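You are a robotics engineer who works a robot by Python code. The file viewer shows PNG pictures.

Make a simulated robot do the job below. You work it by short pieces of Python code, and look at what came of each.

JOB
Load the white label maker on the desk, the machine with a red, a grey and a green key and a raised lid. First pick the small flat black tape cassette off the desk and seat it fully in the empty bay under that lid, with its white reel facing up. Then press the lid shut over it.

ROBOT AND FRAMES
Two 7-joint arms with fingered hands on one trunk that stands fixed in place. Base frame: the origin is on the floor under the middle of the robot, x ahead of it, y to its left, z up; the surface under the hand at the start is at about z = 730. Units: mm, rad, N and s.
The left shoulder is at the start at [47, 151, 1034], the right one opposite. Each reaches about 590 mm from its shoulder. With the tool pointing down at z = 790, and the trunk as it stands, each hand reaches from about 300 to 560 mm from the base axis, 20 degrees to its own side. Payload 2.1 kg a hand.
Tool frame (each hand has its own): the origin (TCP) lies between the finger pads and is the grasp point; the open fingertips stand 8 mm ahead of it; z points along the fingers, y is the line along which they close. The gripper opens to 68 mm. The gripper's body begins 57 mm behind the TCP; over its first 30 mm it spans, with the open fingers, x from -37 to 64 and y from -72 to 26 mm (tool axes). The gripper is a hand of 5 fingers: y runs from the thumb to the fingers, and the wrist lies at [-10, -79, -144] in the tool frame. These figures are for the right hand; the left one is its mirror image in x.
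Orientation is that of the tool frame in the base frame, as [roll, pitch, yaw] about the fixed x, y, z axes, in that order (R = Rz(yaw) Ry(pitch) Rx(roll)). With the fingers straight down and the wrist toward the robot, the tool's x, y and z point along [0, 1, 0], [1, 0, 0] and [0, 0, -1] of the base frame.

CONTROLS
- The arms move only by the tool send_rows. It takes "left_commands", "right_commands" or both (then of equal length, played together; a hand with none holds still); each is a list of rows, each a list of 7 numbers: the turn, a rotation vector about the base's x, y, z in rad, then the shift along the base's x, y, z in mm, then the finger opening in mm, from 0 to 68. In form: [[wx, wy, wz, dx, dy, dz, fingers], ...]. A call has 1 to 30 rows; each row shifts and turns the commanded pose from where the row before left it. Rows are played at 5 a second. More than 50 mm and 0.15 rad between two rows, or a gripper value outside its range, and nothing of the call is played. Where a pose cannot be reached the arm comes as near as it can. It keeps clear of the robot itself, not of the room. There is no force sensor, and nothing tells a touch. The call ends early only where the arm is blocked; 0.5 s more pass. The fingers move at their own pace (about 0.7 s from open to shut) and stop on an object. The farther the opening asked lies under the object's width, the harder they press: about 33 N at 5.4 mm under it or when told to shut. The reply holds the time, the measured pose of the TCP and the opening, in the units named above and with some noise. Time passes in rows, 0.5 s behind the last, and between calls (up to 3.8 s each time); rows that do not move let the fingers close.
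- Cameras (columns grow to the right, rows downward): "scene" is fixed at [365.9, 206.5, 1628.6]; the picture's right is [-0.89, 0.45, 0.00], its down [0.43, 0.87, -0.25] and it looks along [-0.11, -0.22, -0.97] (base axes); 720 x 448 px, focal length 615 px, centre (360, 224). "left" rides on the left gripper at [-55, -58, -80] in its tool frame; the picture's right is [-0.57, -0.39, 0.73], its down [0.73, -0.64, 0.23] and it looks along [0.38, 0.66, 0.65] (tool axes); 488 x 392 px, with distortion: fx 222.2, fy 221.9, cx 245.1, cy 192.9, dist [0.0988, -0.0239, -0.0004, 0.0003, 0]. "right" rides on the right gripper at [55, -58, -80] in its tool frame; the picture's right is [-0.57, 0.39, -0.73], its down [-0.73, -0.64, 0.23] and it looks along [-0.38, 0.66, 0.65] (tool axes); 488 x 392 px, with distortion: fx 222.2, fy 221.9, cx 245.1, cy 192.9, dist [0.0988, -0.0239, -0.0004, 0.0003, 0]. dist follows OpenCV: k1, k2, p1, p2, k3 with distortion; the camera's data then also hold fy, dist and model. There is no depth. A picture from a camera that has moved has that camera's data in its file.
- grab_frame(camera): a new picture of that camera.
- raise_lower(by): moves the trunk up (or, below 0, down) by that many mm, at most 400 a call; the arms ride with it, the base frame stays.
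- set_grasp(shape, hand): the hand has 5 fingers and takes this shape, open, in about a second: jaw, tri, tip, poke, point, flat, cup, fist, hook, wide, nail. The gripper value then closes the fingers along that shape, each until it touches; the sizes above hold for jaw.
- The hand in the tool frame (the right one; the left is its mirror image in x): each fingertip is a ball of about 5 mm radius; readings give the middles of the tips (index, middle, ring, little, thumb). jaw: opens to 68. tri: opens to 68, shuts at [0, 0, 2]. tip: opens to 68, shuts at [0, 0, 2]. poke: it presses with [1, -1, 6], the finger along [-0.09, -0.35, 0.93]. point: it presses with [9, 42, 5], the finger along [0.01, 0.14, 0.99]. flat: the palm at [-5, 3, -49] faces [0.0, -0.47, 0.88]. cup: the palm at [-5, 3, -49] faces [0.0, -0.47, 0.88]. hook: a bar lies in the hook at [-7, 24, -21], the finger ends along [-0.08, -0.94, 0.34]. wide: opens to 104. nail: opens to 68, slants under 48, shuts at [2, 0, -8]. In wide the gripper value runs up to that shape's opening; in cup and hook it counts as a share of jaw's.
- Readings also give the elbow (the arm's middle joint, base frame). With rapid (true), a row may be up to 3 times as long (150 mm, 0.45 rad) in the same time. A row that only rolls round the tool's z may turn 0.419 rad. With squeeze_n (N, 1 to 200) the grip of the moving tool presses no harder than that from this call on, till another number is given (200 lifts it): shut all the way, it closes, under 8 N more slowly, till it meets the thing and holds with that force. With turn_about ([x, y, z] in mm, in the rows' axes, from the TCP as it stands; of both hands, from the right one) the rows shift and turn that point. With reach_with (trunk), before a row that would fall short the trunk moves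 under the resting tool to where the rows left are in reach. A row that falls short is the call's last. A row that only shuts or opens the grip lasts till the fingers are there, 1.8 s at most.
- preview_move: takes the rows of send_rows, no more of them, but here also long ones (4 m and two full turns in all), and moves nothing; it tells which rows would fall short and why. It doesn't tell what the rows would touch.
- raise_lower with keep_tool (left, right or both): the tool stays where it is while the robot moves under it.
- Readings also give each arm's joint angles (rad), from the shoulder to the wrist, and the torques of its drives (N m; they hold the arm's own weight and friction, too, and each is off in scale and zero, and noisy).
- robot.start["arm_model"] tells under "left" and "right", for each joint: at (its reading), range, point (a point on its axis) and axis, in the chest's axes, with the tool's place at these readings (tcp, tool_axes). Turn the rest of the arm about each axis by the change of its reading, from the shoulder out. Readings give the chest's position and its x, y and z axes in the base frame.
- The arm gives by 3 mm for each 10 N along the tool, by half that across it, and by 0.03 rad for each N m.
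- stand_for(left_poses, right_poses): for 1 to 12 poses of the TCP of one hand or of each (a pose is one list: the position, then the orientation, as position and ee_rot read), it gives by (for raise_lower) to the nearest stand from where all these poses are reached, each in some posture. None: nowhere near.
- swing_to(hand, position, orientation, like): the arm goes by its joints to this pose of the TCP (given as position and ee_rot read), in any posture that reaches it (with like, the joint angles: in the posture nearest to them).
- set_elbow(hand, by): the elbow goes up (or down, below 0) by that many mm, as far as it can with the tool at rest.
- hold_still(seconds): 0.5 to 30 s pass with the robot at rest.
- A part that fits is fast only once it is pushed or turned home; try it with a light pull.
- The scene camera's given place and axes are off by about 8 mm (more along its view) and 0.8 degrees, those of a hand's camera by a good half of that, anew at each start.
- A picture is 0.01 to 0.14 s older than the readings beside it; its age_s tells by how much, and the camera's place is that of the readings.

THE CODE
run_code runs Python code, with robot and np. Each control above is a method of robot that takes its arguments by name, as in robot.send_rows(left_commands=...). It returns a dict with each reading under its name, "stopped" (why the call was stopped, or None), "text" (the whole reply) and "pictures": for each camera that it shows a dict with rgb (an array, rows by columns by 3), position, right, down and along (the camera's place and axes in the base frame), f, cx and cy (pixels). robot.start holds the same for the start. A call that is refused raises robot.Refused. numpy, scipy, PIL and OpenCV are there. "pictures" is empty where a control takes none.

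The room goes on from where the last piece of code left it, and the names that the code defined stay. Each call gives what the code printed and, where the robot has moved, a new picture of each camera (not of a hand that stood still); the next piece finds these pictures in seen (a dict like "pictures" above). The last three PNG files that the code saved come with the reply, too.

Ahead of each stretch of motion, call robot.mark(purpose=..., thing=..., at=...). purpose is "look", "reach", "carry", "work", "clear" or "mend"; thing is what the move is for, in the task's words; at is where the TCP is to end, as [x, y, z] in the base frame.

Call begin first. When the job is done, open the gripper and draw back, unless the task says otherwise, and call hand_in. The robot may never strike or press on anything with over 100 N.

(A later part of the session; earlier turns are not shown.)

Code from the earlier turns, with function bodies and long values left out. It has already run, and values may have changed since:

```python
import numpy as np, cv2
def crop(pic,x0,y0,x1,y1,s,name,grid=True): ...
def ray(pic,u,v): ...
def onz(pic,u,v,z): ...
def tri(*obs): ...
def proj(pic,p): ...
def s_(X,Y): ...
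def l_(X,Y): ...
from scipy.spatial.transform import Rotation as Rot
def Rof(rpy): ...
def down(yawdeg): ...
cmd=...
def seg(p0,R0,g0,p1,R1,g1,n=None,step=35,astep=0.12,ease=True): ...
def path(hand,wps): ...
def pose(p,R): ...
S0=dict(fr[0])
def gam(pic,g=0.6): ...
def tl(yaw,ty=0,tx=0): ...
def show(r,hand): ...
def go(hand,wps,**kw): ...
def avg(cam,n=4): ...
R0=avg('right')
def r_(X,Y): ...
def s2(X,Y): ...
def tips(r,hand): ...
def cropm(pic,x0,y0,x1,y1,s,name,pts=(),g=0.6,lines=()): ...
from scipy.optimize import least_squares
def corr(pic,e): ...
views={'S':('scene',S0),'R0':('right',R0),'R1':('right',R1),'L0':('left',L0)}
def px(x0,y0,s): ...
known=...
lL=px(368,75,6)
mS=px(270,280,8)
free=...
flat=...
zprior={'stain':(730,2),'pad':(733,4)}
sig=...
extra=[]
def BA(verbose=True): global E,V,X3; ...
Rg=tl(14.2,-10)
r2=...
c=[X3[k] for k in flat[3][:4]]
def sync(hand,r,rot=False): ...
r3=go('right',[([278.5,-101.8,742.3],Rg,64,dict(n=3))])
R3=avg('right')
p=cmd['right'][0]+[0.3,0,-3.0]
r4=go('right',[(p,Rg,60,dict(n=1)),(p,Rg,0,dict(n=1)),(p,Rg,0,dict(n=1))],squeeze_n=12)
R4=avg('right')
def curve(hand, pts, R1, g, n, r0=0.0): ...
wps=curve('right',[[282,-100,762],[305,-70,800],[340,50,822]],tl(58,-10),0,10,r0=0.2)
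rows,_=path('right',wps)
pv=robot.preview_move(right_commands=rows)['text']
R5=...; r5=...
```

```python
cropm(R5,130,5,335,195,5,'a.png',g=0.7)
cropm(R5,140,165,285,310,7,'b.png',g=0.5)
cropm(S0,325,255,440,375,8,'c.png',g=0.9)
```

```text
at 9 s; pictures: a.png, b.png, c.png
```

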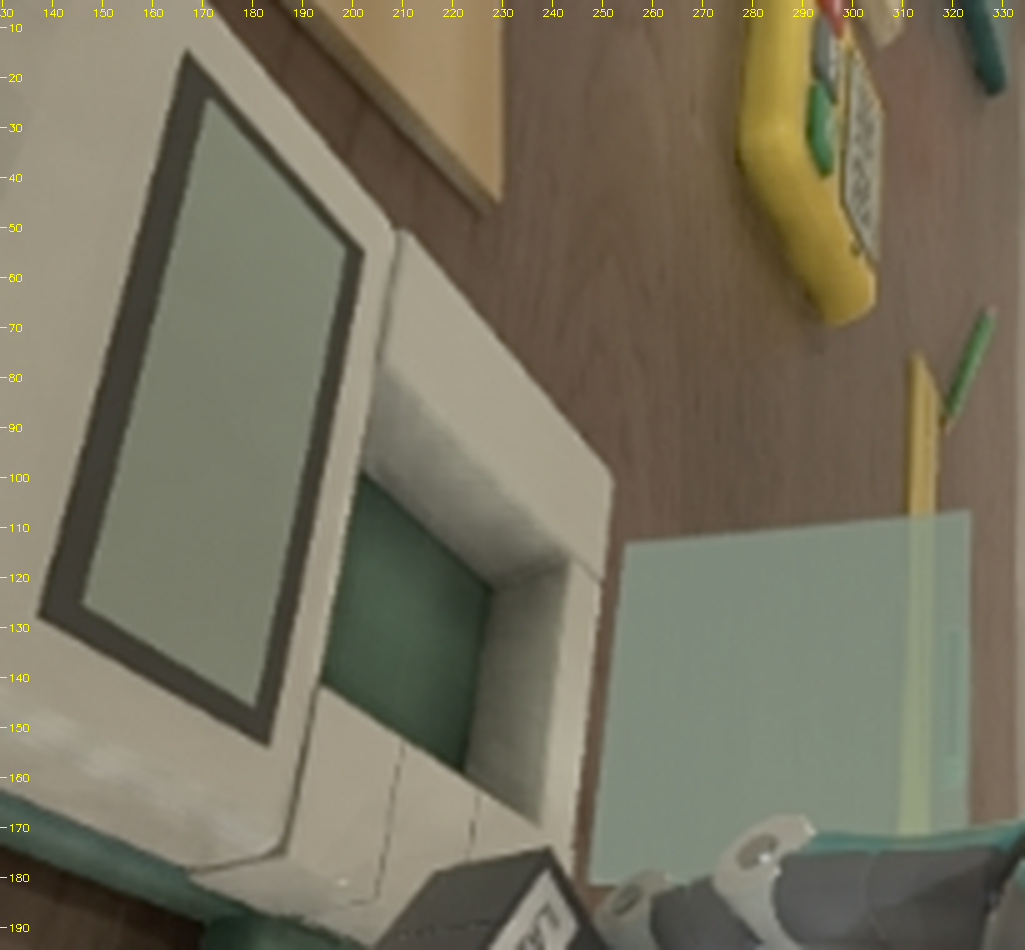

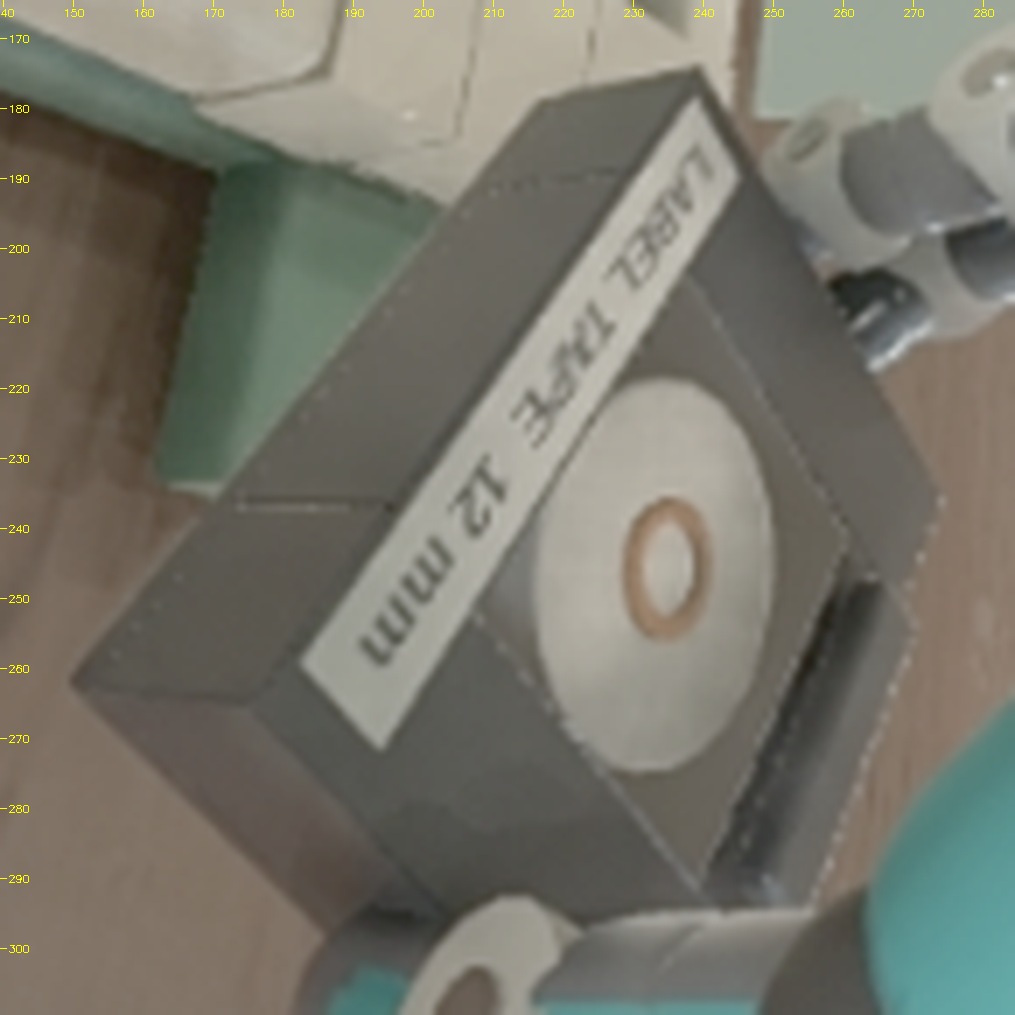

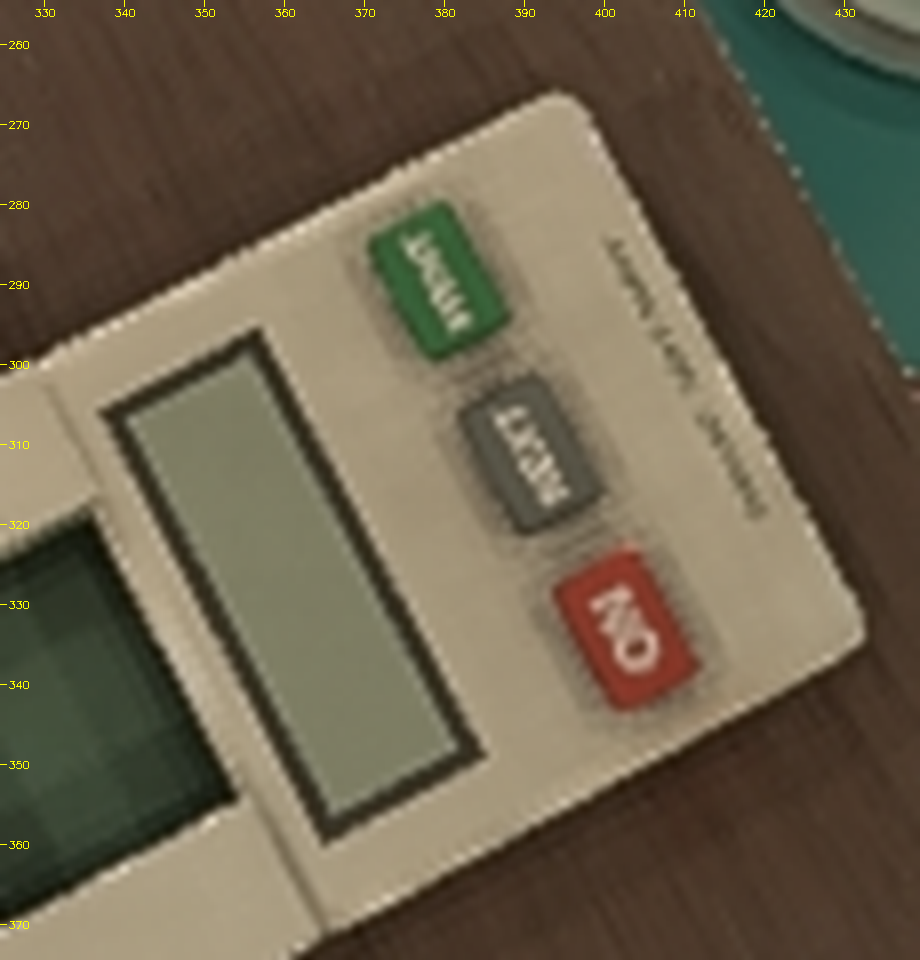

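```python
views['R5']=('right',R5);q=px(130,5,5);d=px(325,255,8)
free['disp'].append(('R5',q(365,250)))
free['dNL']=[('S',d(487,755)),('R5',q(186,46))]
free['dNR']=[('S',d(259,327)),('R5',q(36,616))]
free['dFR']=[('S',d(100,411)),('R5',q(270,748))]
free['bNR']=[('S',d(93,499),1.0),('R5',q(319,683))]
free['bFR'].append(('R5',q(541,827)))
free['bFL'].append(('R5',q(568,553),1.0))
free['sFL'].append(('R5',q(604,582)))
free['mFL'].append(('R5',q(614,476),1.0))
free['lidL'].append(('R5',q(971,510)))
free['lidBL']=[('R5',q(624,543)),('S',mS(388,806),2.0)]
free['floorFL']=[('R5',q(496,590)),('L0',lL(353,556),3.)]
extra.append(lambda X,V:(X['floorFL'][:2]-X['bFL'][:2])/0.5)
flat[0].append('bNR');flat.append(['disp','dNL','dNR','dFR'])
BA()
bay=[X3[k] for k in ('bFR','bFL','bNL','bNR')];bc=np.mean(bay,0)
print('bay',bc.round(1),[round(float(np.linalg.norm(bay[i]-bay[(i+1)%4])),1) for i in range(4)],[round(float(np.degrees(np.arctan2(*(bay[i]-bay[(i+1)%4])[[1,0]]))),1) for i in range(4)])
dd=[X3[k] for k in ('dFR','disp','dNL','dNR')]
print('disp',np.mean(dd,0).round(1),[round(float(np.linalg.norm(dd[i]-dd[(i+1)%4])),1) for i in range(4)],[round(float(np.degrees(np.arctan2(*(dd[i]-dd[(i+1)%4])[[1,0]]))),1) for i in range(4)])
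# cassette model in its own frame (u long axis, v toward label, w up), origin at top centre
c=[X3[k] for k in flat[3][:4]];cc=np.mean(c,0);Rc0=Rot.from_euler('z',14.1,degrees=True)
cm={k:Rc0.inv().apply(X3[k]-cc) for k in X3 if k.startswith('c') or k.startswith('rib')}
cm['cb+x+y']=cm['c+x+y']-[0,0,15]
print({k:v.round(1).tolist() for k,v in cm.items()})
def fitcas(pic,obs,p0,Rr0):
    def f(x):
        R=Rot.from_rotvec(x[3:])*Rr0
        return np.concatenate([proj(pic,p0+x[:3]+R.apply(cm[k]))-uv for k,uv in obs.items()])
    s=least_squares(f,np.zeros(6));return p0+s.x[:3],Rot.from_rotvec(s.x[3:])*Rr0,np.abs(s.fun).max()
q=px(140,165,7)
ob={'c+x+y':q(698,65),'cb+x+y':q(541,100),'cb-x+y':q(69,682),'c-x+y':q(247,708),'c+x-y':q(945,500),'clab1':q(299,662),'clab2':q(696,97),'clab3':q(744,178),'clab4':q(382,752),'creel':q(667,569)}
pc,Rc,err=fitcas(V['R5'],ob,np.array(r5['right_position']),Rot.from_euler('z',58,degrees=True))
print(pc.round(1),Rc.as_euler('xyz',degrees=True).round(1),err)
def toolpose(pic):
    B=np.c_[pic['right'],pic['down'],pic['along']];B0=np.c_[R0['right'],R0['down'],R0['along']]
    Rs=Rof(robot.start['right_ee_rot']);R=Rot.from_matrix(B@B0.T)*Rs
    off=Rs.inv().apply(R0['position']-np.array(robot.start['right_position']))
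    return pic['position']-R.apply(off),R
pt,Rt=toolpose(R5);print(pt.round(1),r5['right_position'],Rt.as_euler('xyz').round(3))
print('in tool',Rt.inv().apply(pc-pt).round(1),'base offs',(pc-pt).round(1))
```

```text
cost 29.677961196558503
scene [ 6.4  1.6 -3.7] [-0.04  0.67  1.23]
right [ 1.6 -1.4  7.4] [0.33 0.34 0.04]
left [0.5 7.2 2.4] [ 0.5  -0.04 -0.08]
S [0.5 0. ];S [-0.3 -0. ];S [0.5 0.3];S [ 0.7 -0.4];S [ 1.4 -0.5];R1 [-0.9  0.2];R1 [-0.3 -0. ];R1 [ 2.4 -5. ];R0 [0.3 0.8];R0 [1.  0.3];R0 [-1.1  1.3];L0 [0.6 1.5];L0 [-0.8 -0.4];L0 [-0.  -0.3];L0 [0.1 2.2];
led [677.9 -70.3 869.2] +- [1.9 1.4 2.3] [0.3, 0.4]
hole [700.5 -70.2 869.8] +- [1.5 1.3 1.5] [0.4, 0.2, 0.6]
drawBL [652.7 -31.8 740.9] +- [1.5 1.3 1.5] [0.3, 0.3, 0.1]
drawBR [ 651.7 -109.1  740.9] +- [1.6 1.4 1.6] [0.2, 0.5, 0.3]
drawTL [651.1 -31.2 786.3] +- [1.9 1.4 1.5] [1.1, 0.6, 0.9]
drawTR [ 650.7 -108.1  786.3] +- [1.5 1.3 1.5] [0.4, 0.2, 0.8]
lidR [427.9 113.1 836.2] +- [0.9 0.8 1. ] [0.2, 0.2]
lidL [427.6 185.8 836.1] +- [0.8 0.7 0.8] [0.1, 0.2, 0.1]
tabR [437.1 135.3 830.9] +- [1.  0.8 1.9] [0.3, 0.2]
tabL [437.4 162.7 830.9] +- [1.1 0.8 1.9] [0.3, 0.2]
mFR [406.6  93.9 772. ] +- [0.9 0.8 0.9] [0.1, 0.1]
mFL [406.  204.5 771.9] +- [1.  0.9 0.9] [0.5, 0.4, 0.4]
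bFR [395.  121.2 772.1] +- [0.8 0.7 0.8] [0.4, 0.2, 0.2]
bFL [394.5 177.1 772. ] +- [0.9 0.8 0.9] [0.4, 0.1, 0.8]
bNL [344.6 178.  771.9] +- [1.1 0.9 0.9] [1.2, 0.5]
sFL [405.5 178.5 772.1] +- [0.9 0.9 0.8] [0.7, 0.4, 0.3]
sFR [405.6 120.7 772. ] +- [1.  0.9 0.9] [0.7, 0.5]
disp [337.2 191.2 772.6] +- [0.8 0.8 0.8] [0.4, 0.3, 0.3]
pad [269.  263.2 733.2] +- [1.2 1.2 3.8] [0.1, 0.8]
stain [337.2 -82.2 728.8] +- [1.3 0.7 1.4] [0.7, 0.3, 1.3]
c+x-y [ 309.4 -117.1  744.4] +- [1.  0.7 0.9] [0.2, 0.4, 0.5]
c-x-y [ 258.2 -129.7  744.3] +- [0.9 0.7 0.9] [0.2, 0.9]
c-x+y [247.6 -86.  744.2] +- [0.8 0.6 0.8] [0.2, 0.6, 0.0]
c+x+y [298.2 -73.4 744.3] +- [0.9 0.6 0.9] [0.5, 0.5, 0.3]
creel [ 278.4 -101.6  741.7] +- [1.  0.7 1.2] [0.2, 0.4, 0.1]
clab1 [250.5 -86.  744.3] +- [0.8 0.6 0.9] [0.4, 0.3, 0.4]
clab2 [296.  -74.6 744.3] +- [0.9 0.5 0.8] [0.2, 0.5, 0.1]
clab3 [297.9 -82.  744.3] +- [0.9 0.6 0.9] [0.4, 0.4, 0.3]
clab4 [252.1 -93.3 744.3] +- [0.8 0.6 0.9] [0.1, 0.2, 0.2]
cb-x+y [247.6 -86.  729.3] +- [0.8 0.6 1. ] [0.3, 0.6]
ribA [ 295.3 -119.   747.7] +- [1.2 0.9 1.3] [0.6, 0.6]
ribB [ 272.7 -125.1  746. ] +- [1.  0.8 1.2] [0.2, 0.2]
dNL [305.9 190.9 772.7] +- [0.8 1.  0.8] [0.6, 0.2]
dNR [305.6 107.4 772.6] +- [0.7 0.6 0.9] [0.3, 0.1]
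dFR [337.  107.6 772.6] +- [0.8 0.6 0.8] [0.2, 0.1]
bNR [343.4 121.  771.9] +- [0.9 0.8 0.9] [1.0, 0.2]
lidBL [404.8 185.6 776.7] +- [2.1 2.  1.7] [0.0, 0.6]
floorFL [394.8 176.8 753.6] +- [1.  1.  1.2] [0.6, 2.1]
bay [369.4 149.4 772. ] [55.9, 49.9, 57.0, 51.6] [-89.5, -1.0, 88.8, -179.8]
disp [321.4 149.3 772.6] [83.6, 31.3, 83.4, 31.4] [-90.1, 0.6, 89.8, -179.7]
{'c+x-y': [26.3, -22.7, 0.1], 'c-x-y': [-26.4, -22.4, -0.0], 'c-x+y': [-26.0, 22.6, -0.1], 'c+x+y': [26.1, 22.5, -0.0], 'creel': [0.0, -0.1, -2.6], 'clab1': [-23.2, 21.8, 0.1], 'clab2': [23.7, 21.8, 0.0], 'clab3': [23.7, 14.2, 0.1], 'clab4': [-23.4, 14.4, 0.1], 'cb-x+y': [-26.0, 22.5, -14.9], 'ribA': [12.2, -21.0, 3.4], 'ribB': [-11.2, -21.4, 1.7], 'cb+x+y': [26.1, 22.5, -15.0]}
[340.3  50.3 822.6] [-0.7 -0.4 57.9] 0.8661793676224079
[339.3  49.7 820.5] [336.6, 50.0, 821.3] [3.14  0.174 2.583]
in tool [-0.8  1.1 -2. ] base offs [0.9 0.7 2.2]
at 9 s; pictures: none, as the robot has not moved
```

```python
off_t=Rt.inv().apply(pc-pt)
Rp=tl(90.2,-10)
tgt=np.array([369.4,149.3,795])-Rp.apply(off_t);print(tgt)
cmd['right'][0]=pt.copy()
wps=curve('right',[[362,128,812],tgt],Rp,0,7)
rows,_=path('right',wps+[(tgt-[0,0,12],Rp,0,dict(n=2))])
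pv=robot.preview_move(right_commands=rows)['text'];print(pv)
if pv.startswith('every row'):
    r6=go('right',wps)
    R6=avg('right',6);L6=avg('left')
    pt6,Rt6=toolpose(R6);print(pt6.round(1),Rt6.as_euler('xyz').round(3))
    cropm(corr(R6,E['right']),20,60,340,392,3,'a.png',lines=[bay+[bay[0]],dd+[dd[0]]])
    cropm(corr(L6,E['left']),368,75,488,245,6,'b.png',lines=[bay+[bay[0]]])
```

```text
[368.95902509 148.23070962 792.84117692]
every row is in reach
right fingertips at the last pose, as now bent (base frame): [[363.0, 177.0, 778.0], [374.0, 177.0, 781.0], [377.0, 145.0, 826.0], [385.0, 144.0, 830.0], [369.0, 121.0, 780.0]]
t 12.0 stopped None
  position [368.9, 149.3, 793.0]
  ee_rot [-3.14, 0.175, -3.136]
  opening 48.5
  fingertips [[5.6, 28.1, 2.8], [-4.9, 28.0, 2.1], [-16.3, -3.9, -41.8], [-23.8, -5.1, -45.3], [-0.1, -27.6, 1.9]]
  joint angles [1.33, -0.084, -1.482, 1.091, 1.339, -0.852, -0.522]
  joint torques [5.59, -0.28, 2.21, 1.23, 0.04, 0.2, 0.01]
  elbow [248.5, -107.0, 959.8]
  chest [31.8, 1.5, 1036.6]
[368.1 150.6 792.9] [-3.139  0.174 -3.138]
at 12 s; pictures: scene, right, a.png, b.png
```

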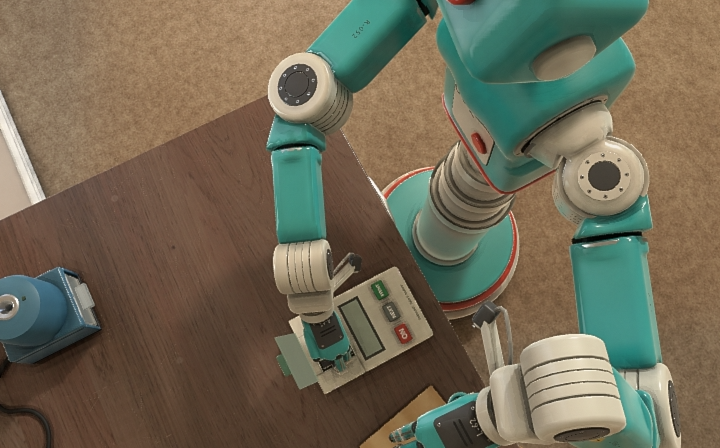

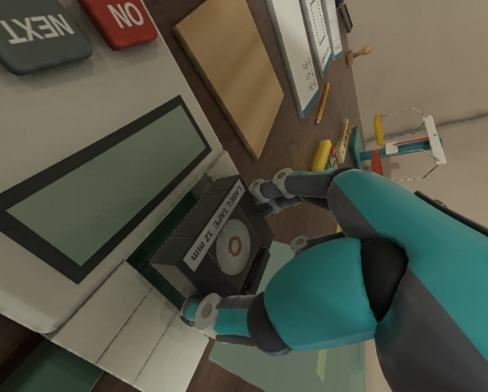

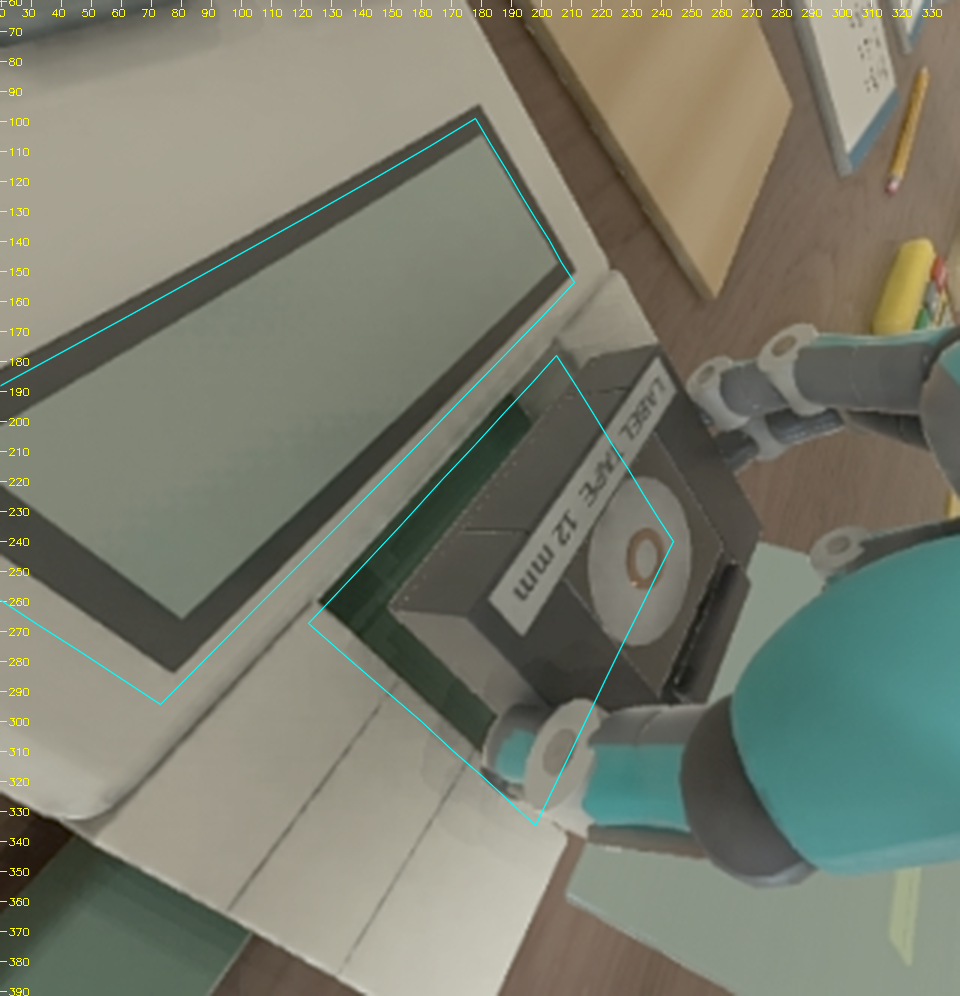

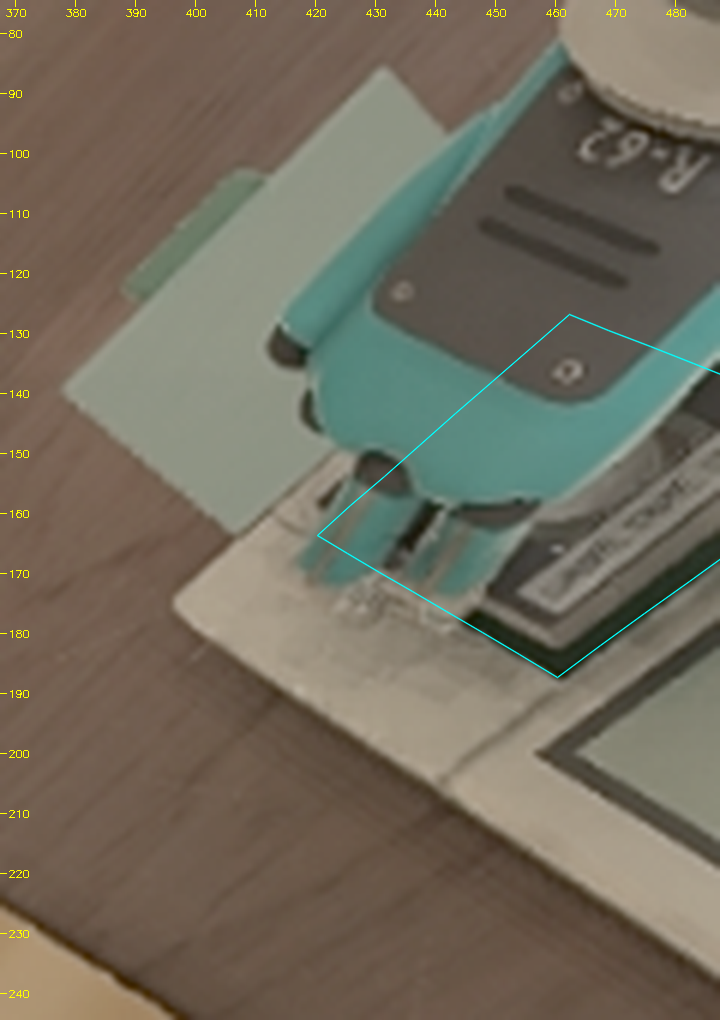

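```python
cropm(R6,0,85,230,300,4,'a.png',g=0.6)
cropm(R6,115,160,285,320,6,'b.png',g=0.45)
cropm(L6,428,130,488,210,12,'c.png',g=0.5)
```

```text
at 12 s; pictures: a.png, b.png, c.png
```

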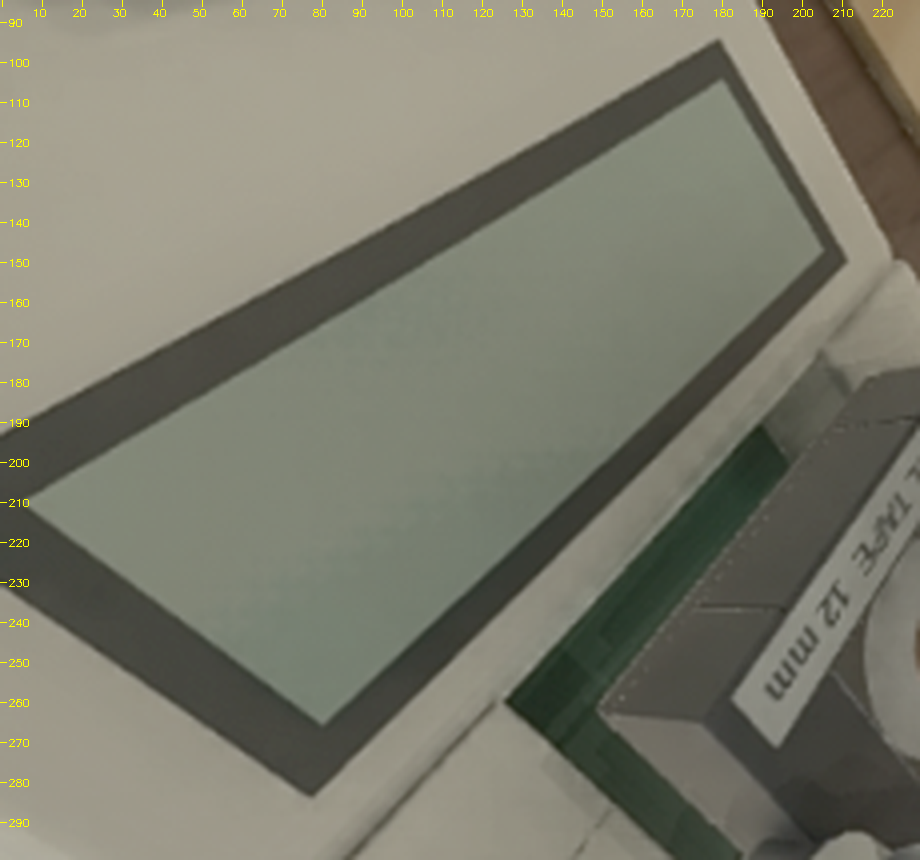

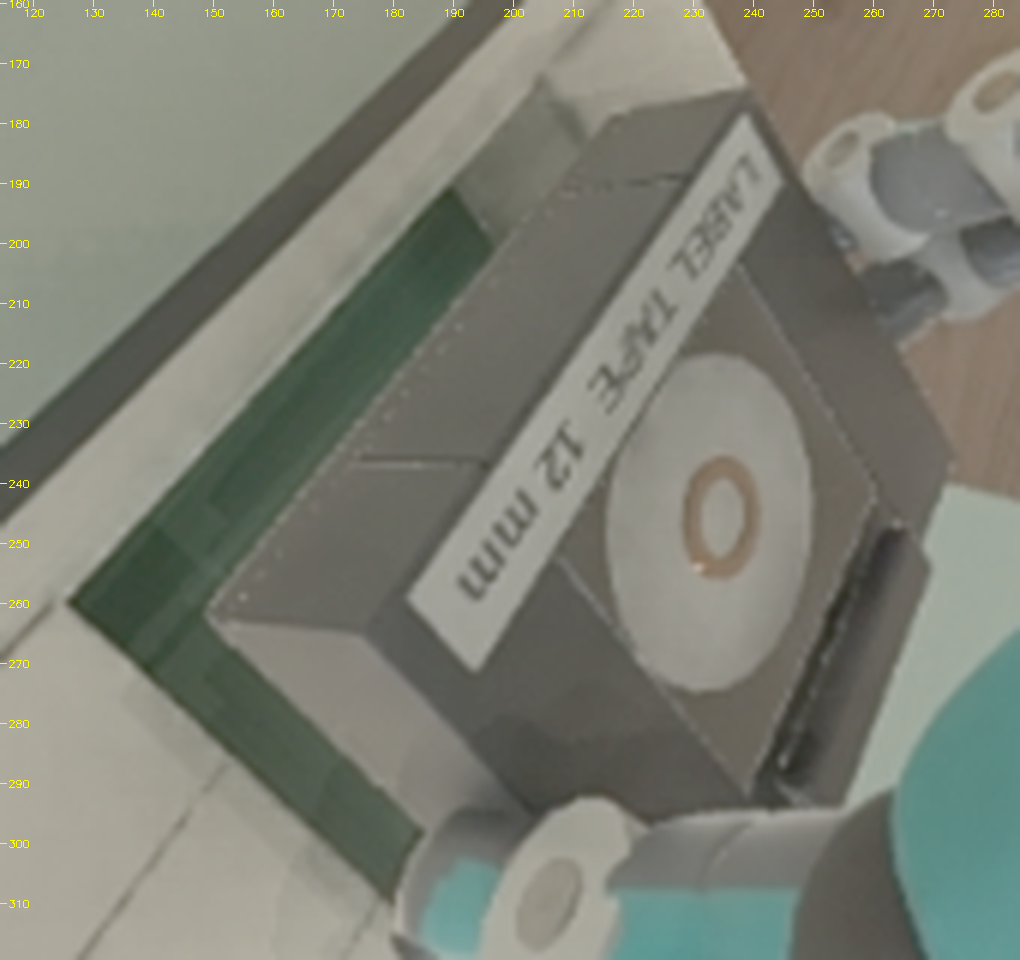

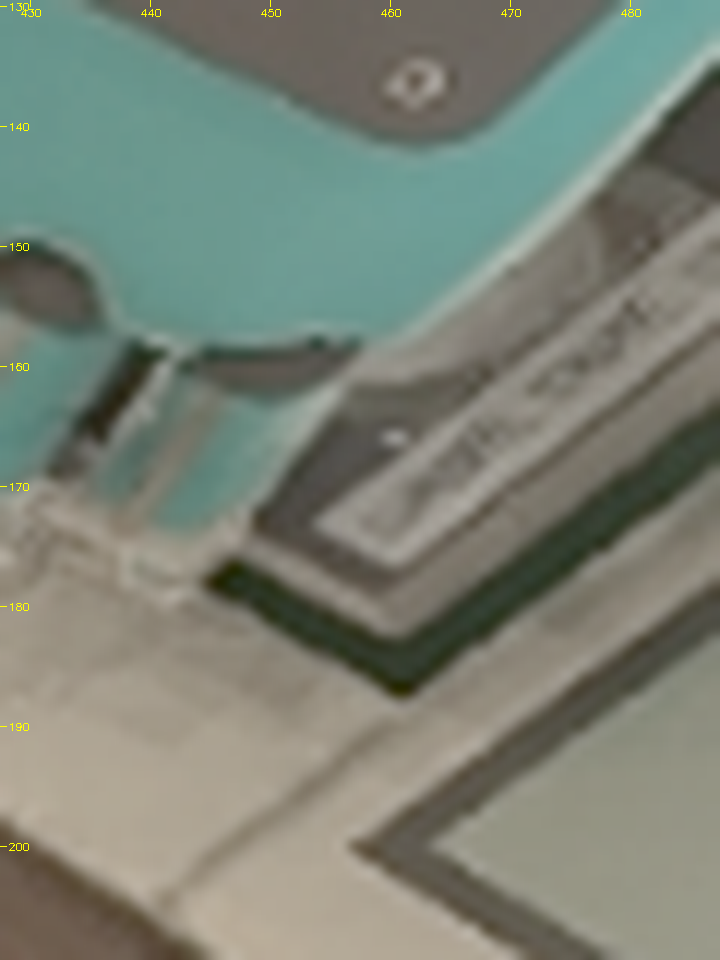

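```python
views['R6']=('right',R6);a=px(0,85,4);b=px(115,160,6)
free['dNL'].append(('R6',a(719,38)));free['disp'].append(('R6',a(848,260)));free['dFR'].append(('R6',a(312,798)))
free['bNR'].append(('R6',b(65,602)));free['bNL'].append(('R6',b(543,73),0.8))
free['bNL']=[(o[0],o[1],1.5) if o[0]=='S' else o for o in free['bNL']]
vs=1.2
def BA(verbose=True,show=None):
    global E,X3,V,D
    names=list(free);cams=['scene','right','left'];vn=[v for v in views if views[v][0]!='scene'];n0=18+3*len(vn)
    x0=np.r_[np.concatenate([E[c] for c in cams]),np.zeros(n0-18),np.concatenate([X3[n] if n in X3 else tri(*[(corr(views[v][1],E[views[v][0]]),*uv) for v,uv,*_ in free[n]])[0] for n in names])]
    def un(x):
        E={c:x[6*i:6*i+6] for i,c in enumerate(cams)};V={v:corr(p,E[c]) for v,(c,p) in views.items()};D={v:x[18+3*i:21+3*i] for i,v in enumerate(vn)}
        for v in vn: V[v]['position']=V[v]['position']+D[v]
        return E,{n:x[n0+3*i:n0+3+3*i] for i,n in enumerate(names)},V,D
    def f(x):
        E,X,V,D=un(x);res=[E[c]/sig[c] for c in cams]+[D[v]/vs for v in vn]
        for v,p,uv,s in known: res.append((proj(V[v],p+D.get(v,0))-uv)/s)
        for n in names:
            for v,uv,*s in free[n]: res.append((proj(V[v],X[n])-uv)/(s[0] if s else 0.6))
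        for g in flat:
            z=np.array([X[n][2] for n in g]);res.append((z-z.mean())/0.4)
        for n,(z,s) in zprior.items(): res.append([(X[n][2]-z)/s])
        for fn in extra: res.append(np.atleast_1d(fn(X,V)))
        return np.concatenate(res)
    s=least_squares(f,x0,loss='soft_l1',x_scale='jac',max_nfev=40);E,X3,V,D=un(s.x)
    print('cost',s.cost,{v:d.round(1).tolist() for v,d in D.items()})
    for c in cams: print(c,E[c][:3].round(1),np.degrees(E[c][3:]).round(2))
    for n in (show or []): print(n,X3[n].round(1),[round(float(np.linalg.norm(proj(V[v],X3[n])-uv)),1) for v,uv,*_ in free[n]])
BA(show=['bFR','bFL','bNL','bNR','dFR','disp','dNL','dNR','lidL','lidR','lidBL','tabL','tabR','floorFL','mFL','mFR'])
bay=[X3[k] for k in ('bFR','bFL','bNL','bNR')];bc=np.mean(bay,0);print('bay',bc.round(1))
c=[X3[k] for k in flat[3][:4]];cc=np.mean(c,0)
cm={k:Rc0.inv().apply(X3[k]-cc) for k in X3 if k.startswith('c') or k.startswith('rib')};cm['cb+x+y']=cm['c+x+y']+[0,0,cm['cb-x+y'][2]]
ob={'c+x+y':b(747,87),'cb+x+y':b(612,116),'cb-x+y':b(207,617),'c-x+y':b(364,637),'c+x-y':b(956,462),'clab1':b(406,598),'clab2':b(745,113),'clab3':b(786,182),'clab4':b(476,675),'creel':b(722,517)}
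pc6,Rc6,err=fitcas(V['R6'],ob,pt6,Rot.from_euler('z',90,degrees=True))
print('cassette',pc6.round(1),Rc6.as_euler('xyz',degrees=True).round(1),err)
for k in ('c+x+y','c-x+y','c-x-y','c+x-y'): print(k,(pc6+Rc6.apply(cm[k]+[0,0,cm['cb-x+y'][2]])).round(1))
lq=px(428,130,12)
print('left cam check',proj(V['L0'],pc6+Rc6.apply(cm['cb+x+y'])),lq(400,638),proj(V['L0'],pc6+Rc6.apply(cm['clab2'])),lq(397,568))
```

```text
cost 26.3260603489548 {'R0': [-0.1, -0.6, 0.2], 'R1': [0.6, 0.4, 0.3], 'L0': [0.1, -0.1, 0.1], 'R2': [0.1, 0.3, -0.1], 'R5': [-0.8, 0.6, 0.4], 'R6': [0.0, -0.8, -0.4]}
scene [ 4.4  0.9 -3.8] [-0.05  0.88  1.  ]
right [ 2.3 -1.2  5.9] [ 0.36 -0.03 -0.11]
left [0.3 6.3 1.2] [0.1  0.05 0.02]
bFR [393.3 121.7 772.2] [0.3, 0.1, 0.2]
bFL [392.6 177.6 772.1] [0.5, 0.1, 0.8]
bNL [341.8 178.7 772.1] [1.9, 0.3, 0.4]
bNR [342.  121.5 772.1] [0.9, 0.4, 0.1]
dFR [335.5 108.1 772.9] [0.3, 0.2, 0.1]
disp [335.1 191.6 772.9] [0.3, 0.3, 0.2, 0.1]
dNL [303.7 191.4 773.1] [0.3, 0.2, 0.1]
dNR [303.8 107.7 772.9] [0.2, 0.1]
lidL [425.9 186.3 836.4] [0.2, 0.2, 0.2]
lidR [426.4 113.6 836.4] [0.2, 0.1]
lidBL [403.  186.2 776.8] [0.0, 0.6]
tabL [435.9 163.2 830.6] [0.3, 0.2]
tabR [435.7 135.8 830.6] [0.3, 0.2]
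floorFL [392.9 177.3 753.6] [0.6, 2.1]
mFL [404.  205.1 772. ] [0.6, 0.4, 0.4]
mFR [404.9  94.5 772.1] [0.3, 0.2]
bay [367.5 149.9 772.1]
cassette [368.3 149.9 795.4] [-0.5  0.4 89.9] 0.8225387106307949
c+x+y [345.8 176.  779.9]
c-x+y [345.8 123.6 780.2]
c-x-y [391.  123.4 780.6]
c+x-y [391.  176.2 780.4]
left cam check [459.43395247 183.43091706] (460.8333333333333, 182.66666666666666) [458.87882252 178.0932014 ] (460.5833333333333, 176.83333333333334)
at 12 s; pictures: none, as the robot has not moved
```

```python
robot.mark(purpose='carry',thing='tape cassette',at=[367.6,149.5,781.5])
p=cmd['right'][0]+[-0.8,0,-11.3]
r7=go('right',[(p,Rp,0,dict(n=3))])
R7=avg('right',6)
print(toolpose(R7)[0].round(1))
cropm(R7,20,85,290,345,4,'a.png',g=0.5)
```

```text
t 13.1 stopped None
  position [367.3, 149.4, 783.1]
  ee_rot [-3.14, 0.175, -3.138]
  opening 48.5
  fingertips [[5.6, 28.1, 2.8], [-4.9, 28.0, 2.1], [-16.3, -3.9, -41.8], [-23.8, -5.1, -45.3], [-0.1, -27.6, 1.9]]
  joint angles [1.302, -0.093, -1.487, 1.058, 1.333, -0.831, -0.55]
  joint torques [5.58, -1.27, 2.14, 1.02, 0.12, 0.25, 0.01]
  elbow [248.5, -104.0, 957.0]
  chest [31.8, 1.5, 1036.6]
[369.4 149.8 782.6]
at 13 s; pictures: scene, right, a.png
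```

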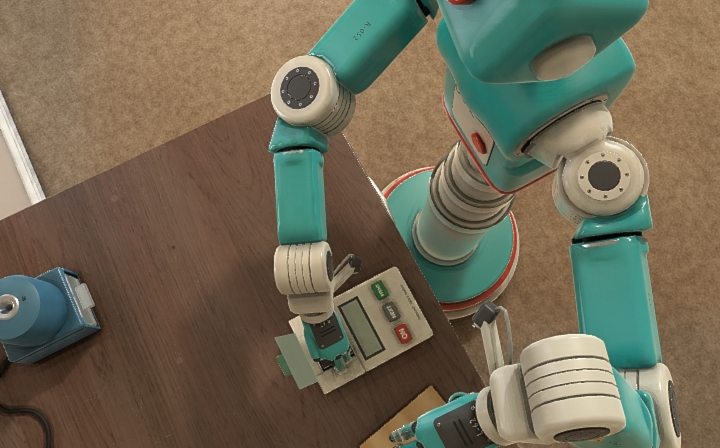

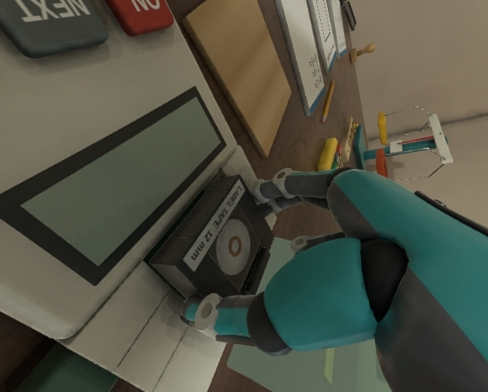

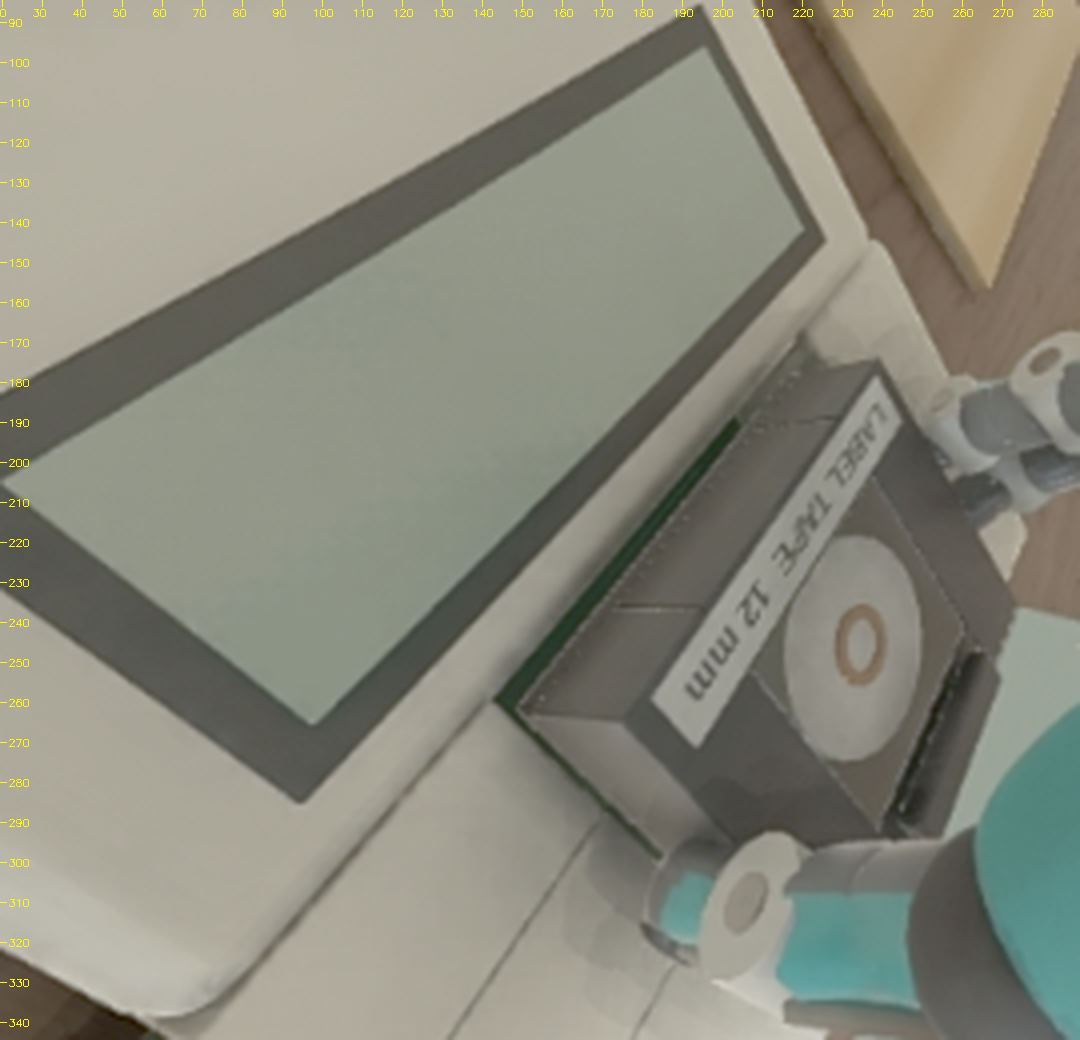

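```python
def locate(pic,cam,obs,rot=True):
    q0=corr(pic,E[cam])
    def mk(x):
        q=dict(q0);R=Rot.from_rotvec(x[3:]);q['position']=q0['position']+x[:3]
        for k in ('right','down','along'): q[k]=R.apply(q0[k])
        return q
    def f(x):
        q=mk(x);return np.r_[np.concatenate([proj(q,X3[k])-uv for k,uv in obs.items()])/0.5,x[:3]/2.5,x[3:]/0.003]
    s=least_squares(f,np.zeros(6));print('locate',s.x[:3].round(1),np.degrees(s.x[3:]).round(2),(s.fun[:-6]*.5).round(1));return mk(s.x)
a=px(20,85,4)
V7=locate(R7,'right',{'dNL':a(701,3),'disp':a(828,241),'dFR':a(301,806),'bNR':a(493,700),'bNL':a(803,333)})
pc7,Rc7,err=fitcas(V7,ob,pt6,Rot.from_euler('z',90,degrees=True))
print('cassette',pc7.round(1),Rc7.as_euler('xyz',degrees=True).round(1),err,'bay',bc.round(1))
```

```text
locate [-1.  -0.5 -0.8] [-0.02  0.    0.04] [-0.  -0.  -0.1 -0.3  0.  -0.1  0.   0.2  0.   0.2]
cassette [368.5 149.4 784.6] [-0.4  0.4 90. ] 0.8225386903890808 bay [367.5 149.9 772.1]
at 13 s; pictures: none, as the robot has not moved
```

```python
robot.mark(purpose='clear',thing='tape cassette',at=[367.6,149.5,781.5])
p=cmd['right'][0].copy()
cmd['right'][2]=60
r8=go('right',[(p,Rp,60,dict(n=1))])
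R8=avg('right',6);L8=avg('left')
cropm(R8,110,140,300,345,5,'a.png',g=0.5)
cropm(L8,428,130,488,210,12,'c.png',g=0.5)
```

```text
t 14.4 stopped None
  position [367.3, 149.6, 783.3]
  ee_rot [-3.14, 0.175, -3.138]
  opening 59.6
  fingertips [[6.2, 33.4, 2.9], [-4.1, 33.9, 2.2], [-17.5, -4.7, -35.7], [-24.3, -5.7, -41.5], [-0.5, -35.6, 2.4]]
  joint angles [1.304, -0.093, -1.487, 1.058, 1.333, -0.831, -0.55]
  joint torques [5.64, -0.74, 1.88, 1.24, 0.05, 0.18, 0.04]
  elbow [248.5, -104.0, 957.0]
  chest [31.7, 1.6, 1036.6]
at 14 s; pictures: scene, right, a.png, c.png
```

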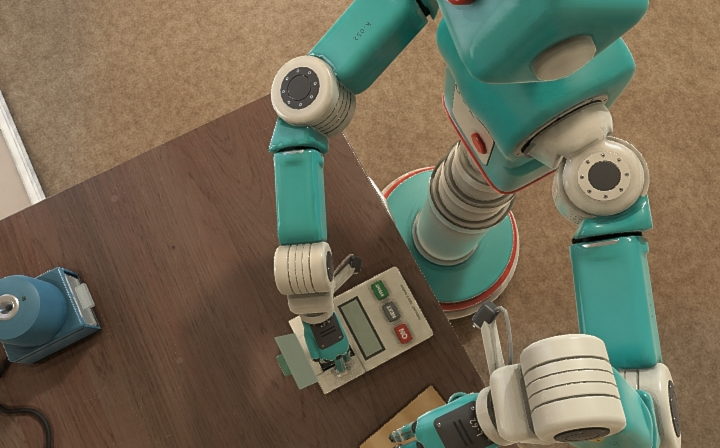

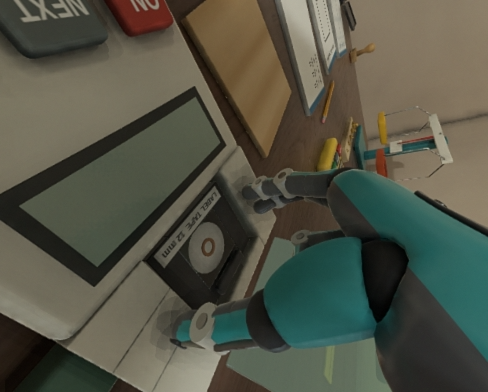

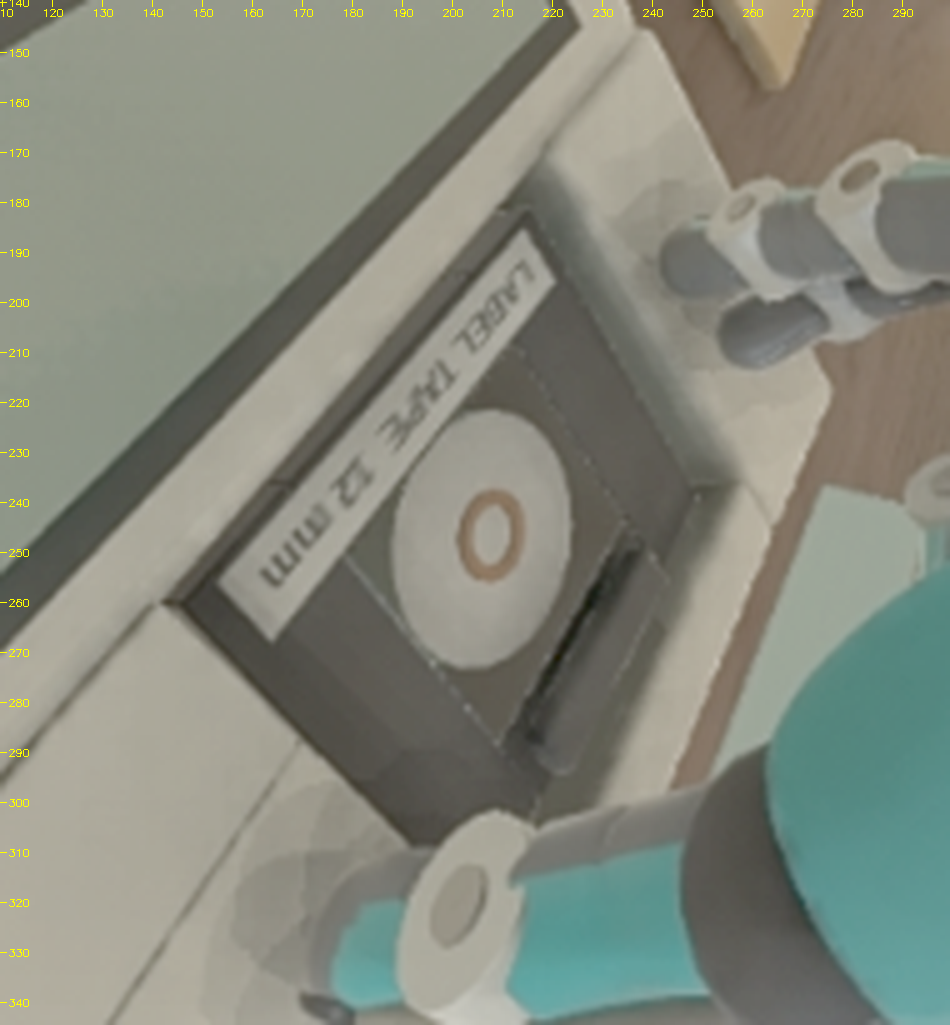

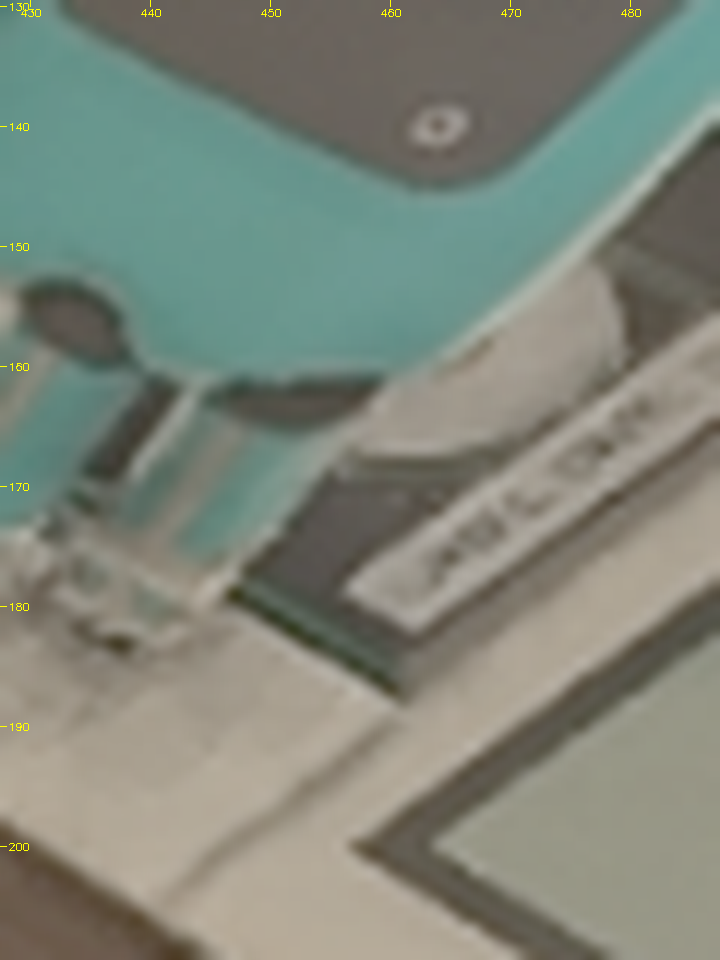

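```python
b=px(110,140,5)
ob8={'c+x+y':b(527,205),'c+x-y':b(698,489),'clab1':b(215,583),'clab2':b(524,227),'clab3':b(558,282),'clab4':b(273,642),'creel':b(491,535),'ribA':b(668,583),'ribB':b(566,773)}
V8=dict(V7);V8['rgb']=R8['rgb']
pc8,Rc8,err=fitcas(V8,{k:v for k,v in ob8.items() if not k.startswith('rib')},bc,Rot.from_euler('z',90,degrees=True))
print('cassette',pc8.round(1),Rc8.as_euler('xyz',degrees=True).round(1),err,'bay',bc.round(1),'floor',X3['floorFL'])
print('lab2',tri((V8,*ob8['clab2']),(V['L0'],*lq(415,635))),'lab3',tri((V8,*ob8['clab3']),(V['L0'],*lq(343,588))))
q=px(130,5,5)
print('lid bottom L',tri((V8,*b(823,484)),(V['R5'],*q(624,543))))
print('lid bottom R',tri((V['R6'],*px(20,60,3)(565,898)),(V['R5'],*q(588,885))))
cropm(R8,200,220,400,392,5,'a.png',g=0.5)
```

```text
cassette [370.  149.9 765.7] [ 0.4 -0.7 88.9] 0.6151725580146774 bay [367.5 149.9 772.1] floor [392.86822214 177.26416665 753.5961701 ]
lab2 (array([347.8, 172.2, 768.2]), [0.2, 0.2]) lab3 (array([354.9, 171.7, 768.6]), [0.1, 0.1])
lid bottom L (array([400. , 183.3, 778.7]), [0.3, 0.3])
lid bottom R (array([404.3, 114.3, 775.9]), [0.1, 0.1])
at 14 s; pictures: a.png
```

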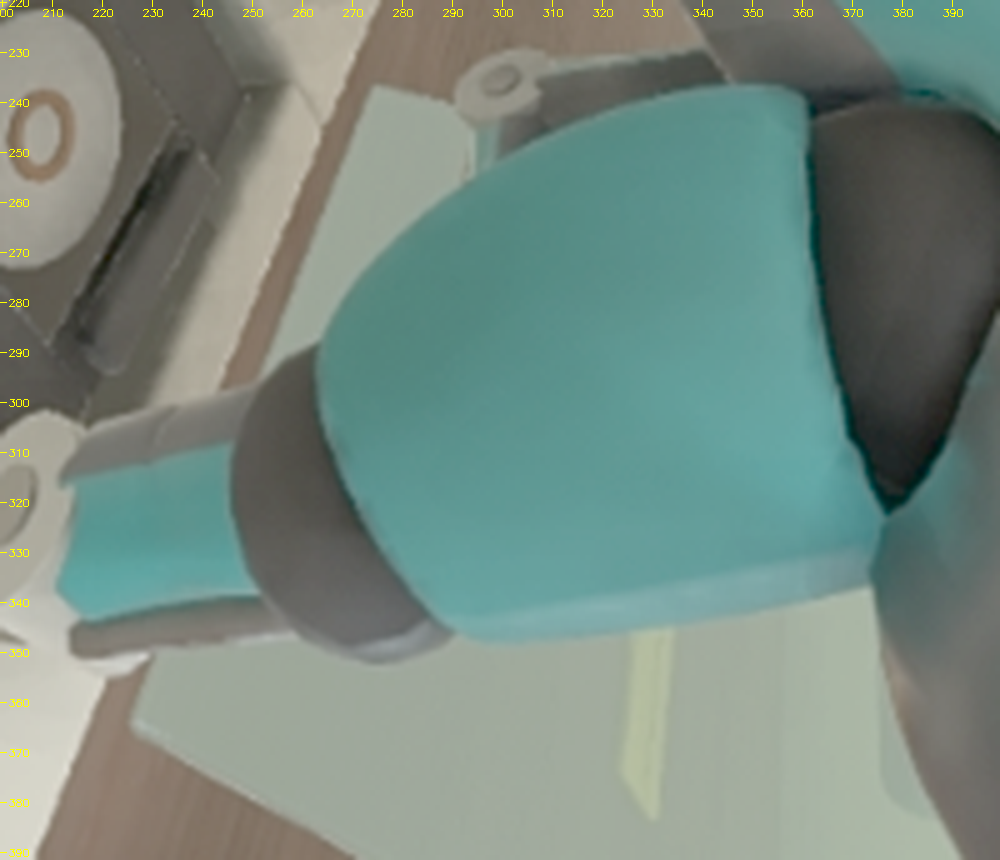

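```python
p=cmd['right'][0].copy()
robot.mark(purpose='work',thing='tape cassette',at=[367.5,149.5,773])
r9=go('right',[(p+[0,0,2],Rp,22,dict(n=3)),(p+[0,0,-9.5],Rp,22,dict(n=4))])
R9=avg('right',6)
cropm(R9,110,120,310,345,4,'a.png',g=0.5)
print(tips(r9,'right').round(1))
```

```text
t 17.6 stopped None
  position [368.0, 150.3, 776.0]
  ee_rot [3.138, 0.176, -3.138]
  opening 21.0
  fingertips [[5.2, 16.4, 1.6], [-5.7, 15.3, 3.0], [-16.3, -5.1, -35.5], [-24.1, -6.0, -41.3], [0.2, -17.3, 2.3]]
  joint angles [1.283, -0.098, -1.485, 1.04, 1.332, -0.815, -0.569]
  joint torques [2.35, 0.77, -0.84, -0.31, -0.14, -0.83, -0.1]
  elbow [245.0, -102.7, 951.5]
  chest [31.5, 1.3, 1035.9]
[[363.1 166.7 773.6]
 [374.1 165.6 774.1]
 [377.9 145.1 813.8]
 [384.5 144.2 820.9]
 [368.3 133.  773.6]]
at 18 s; pictures: scene, right, a.png
```

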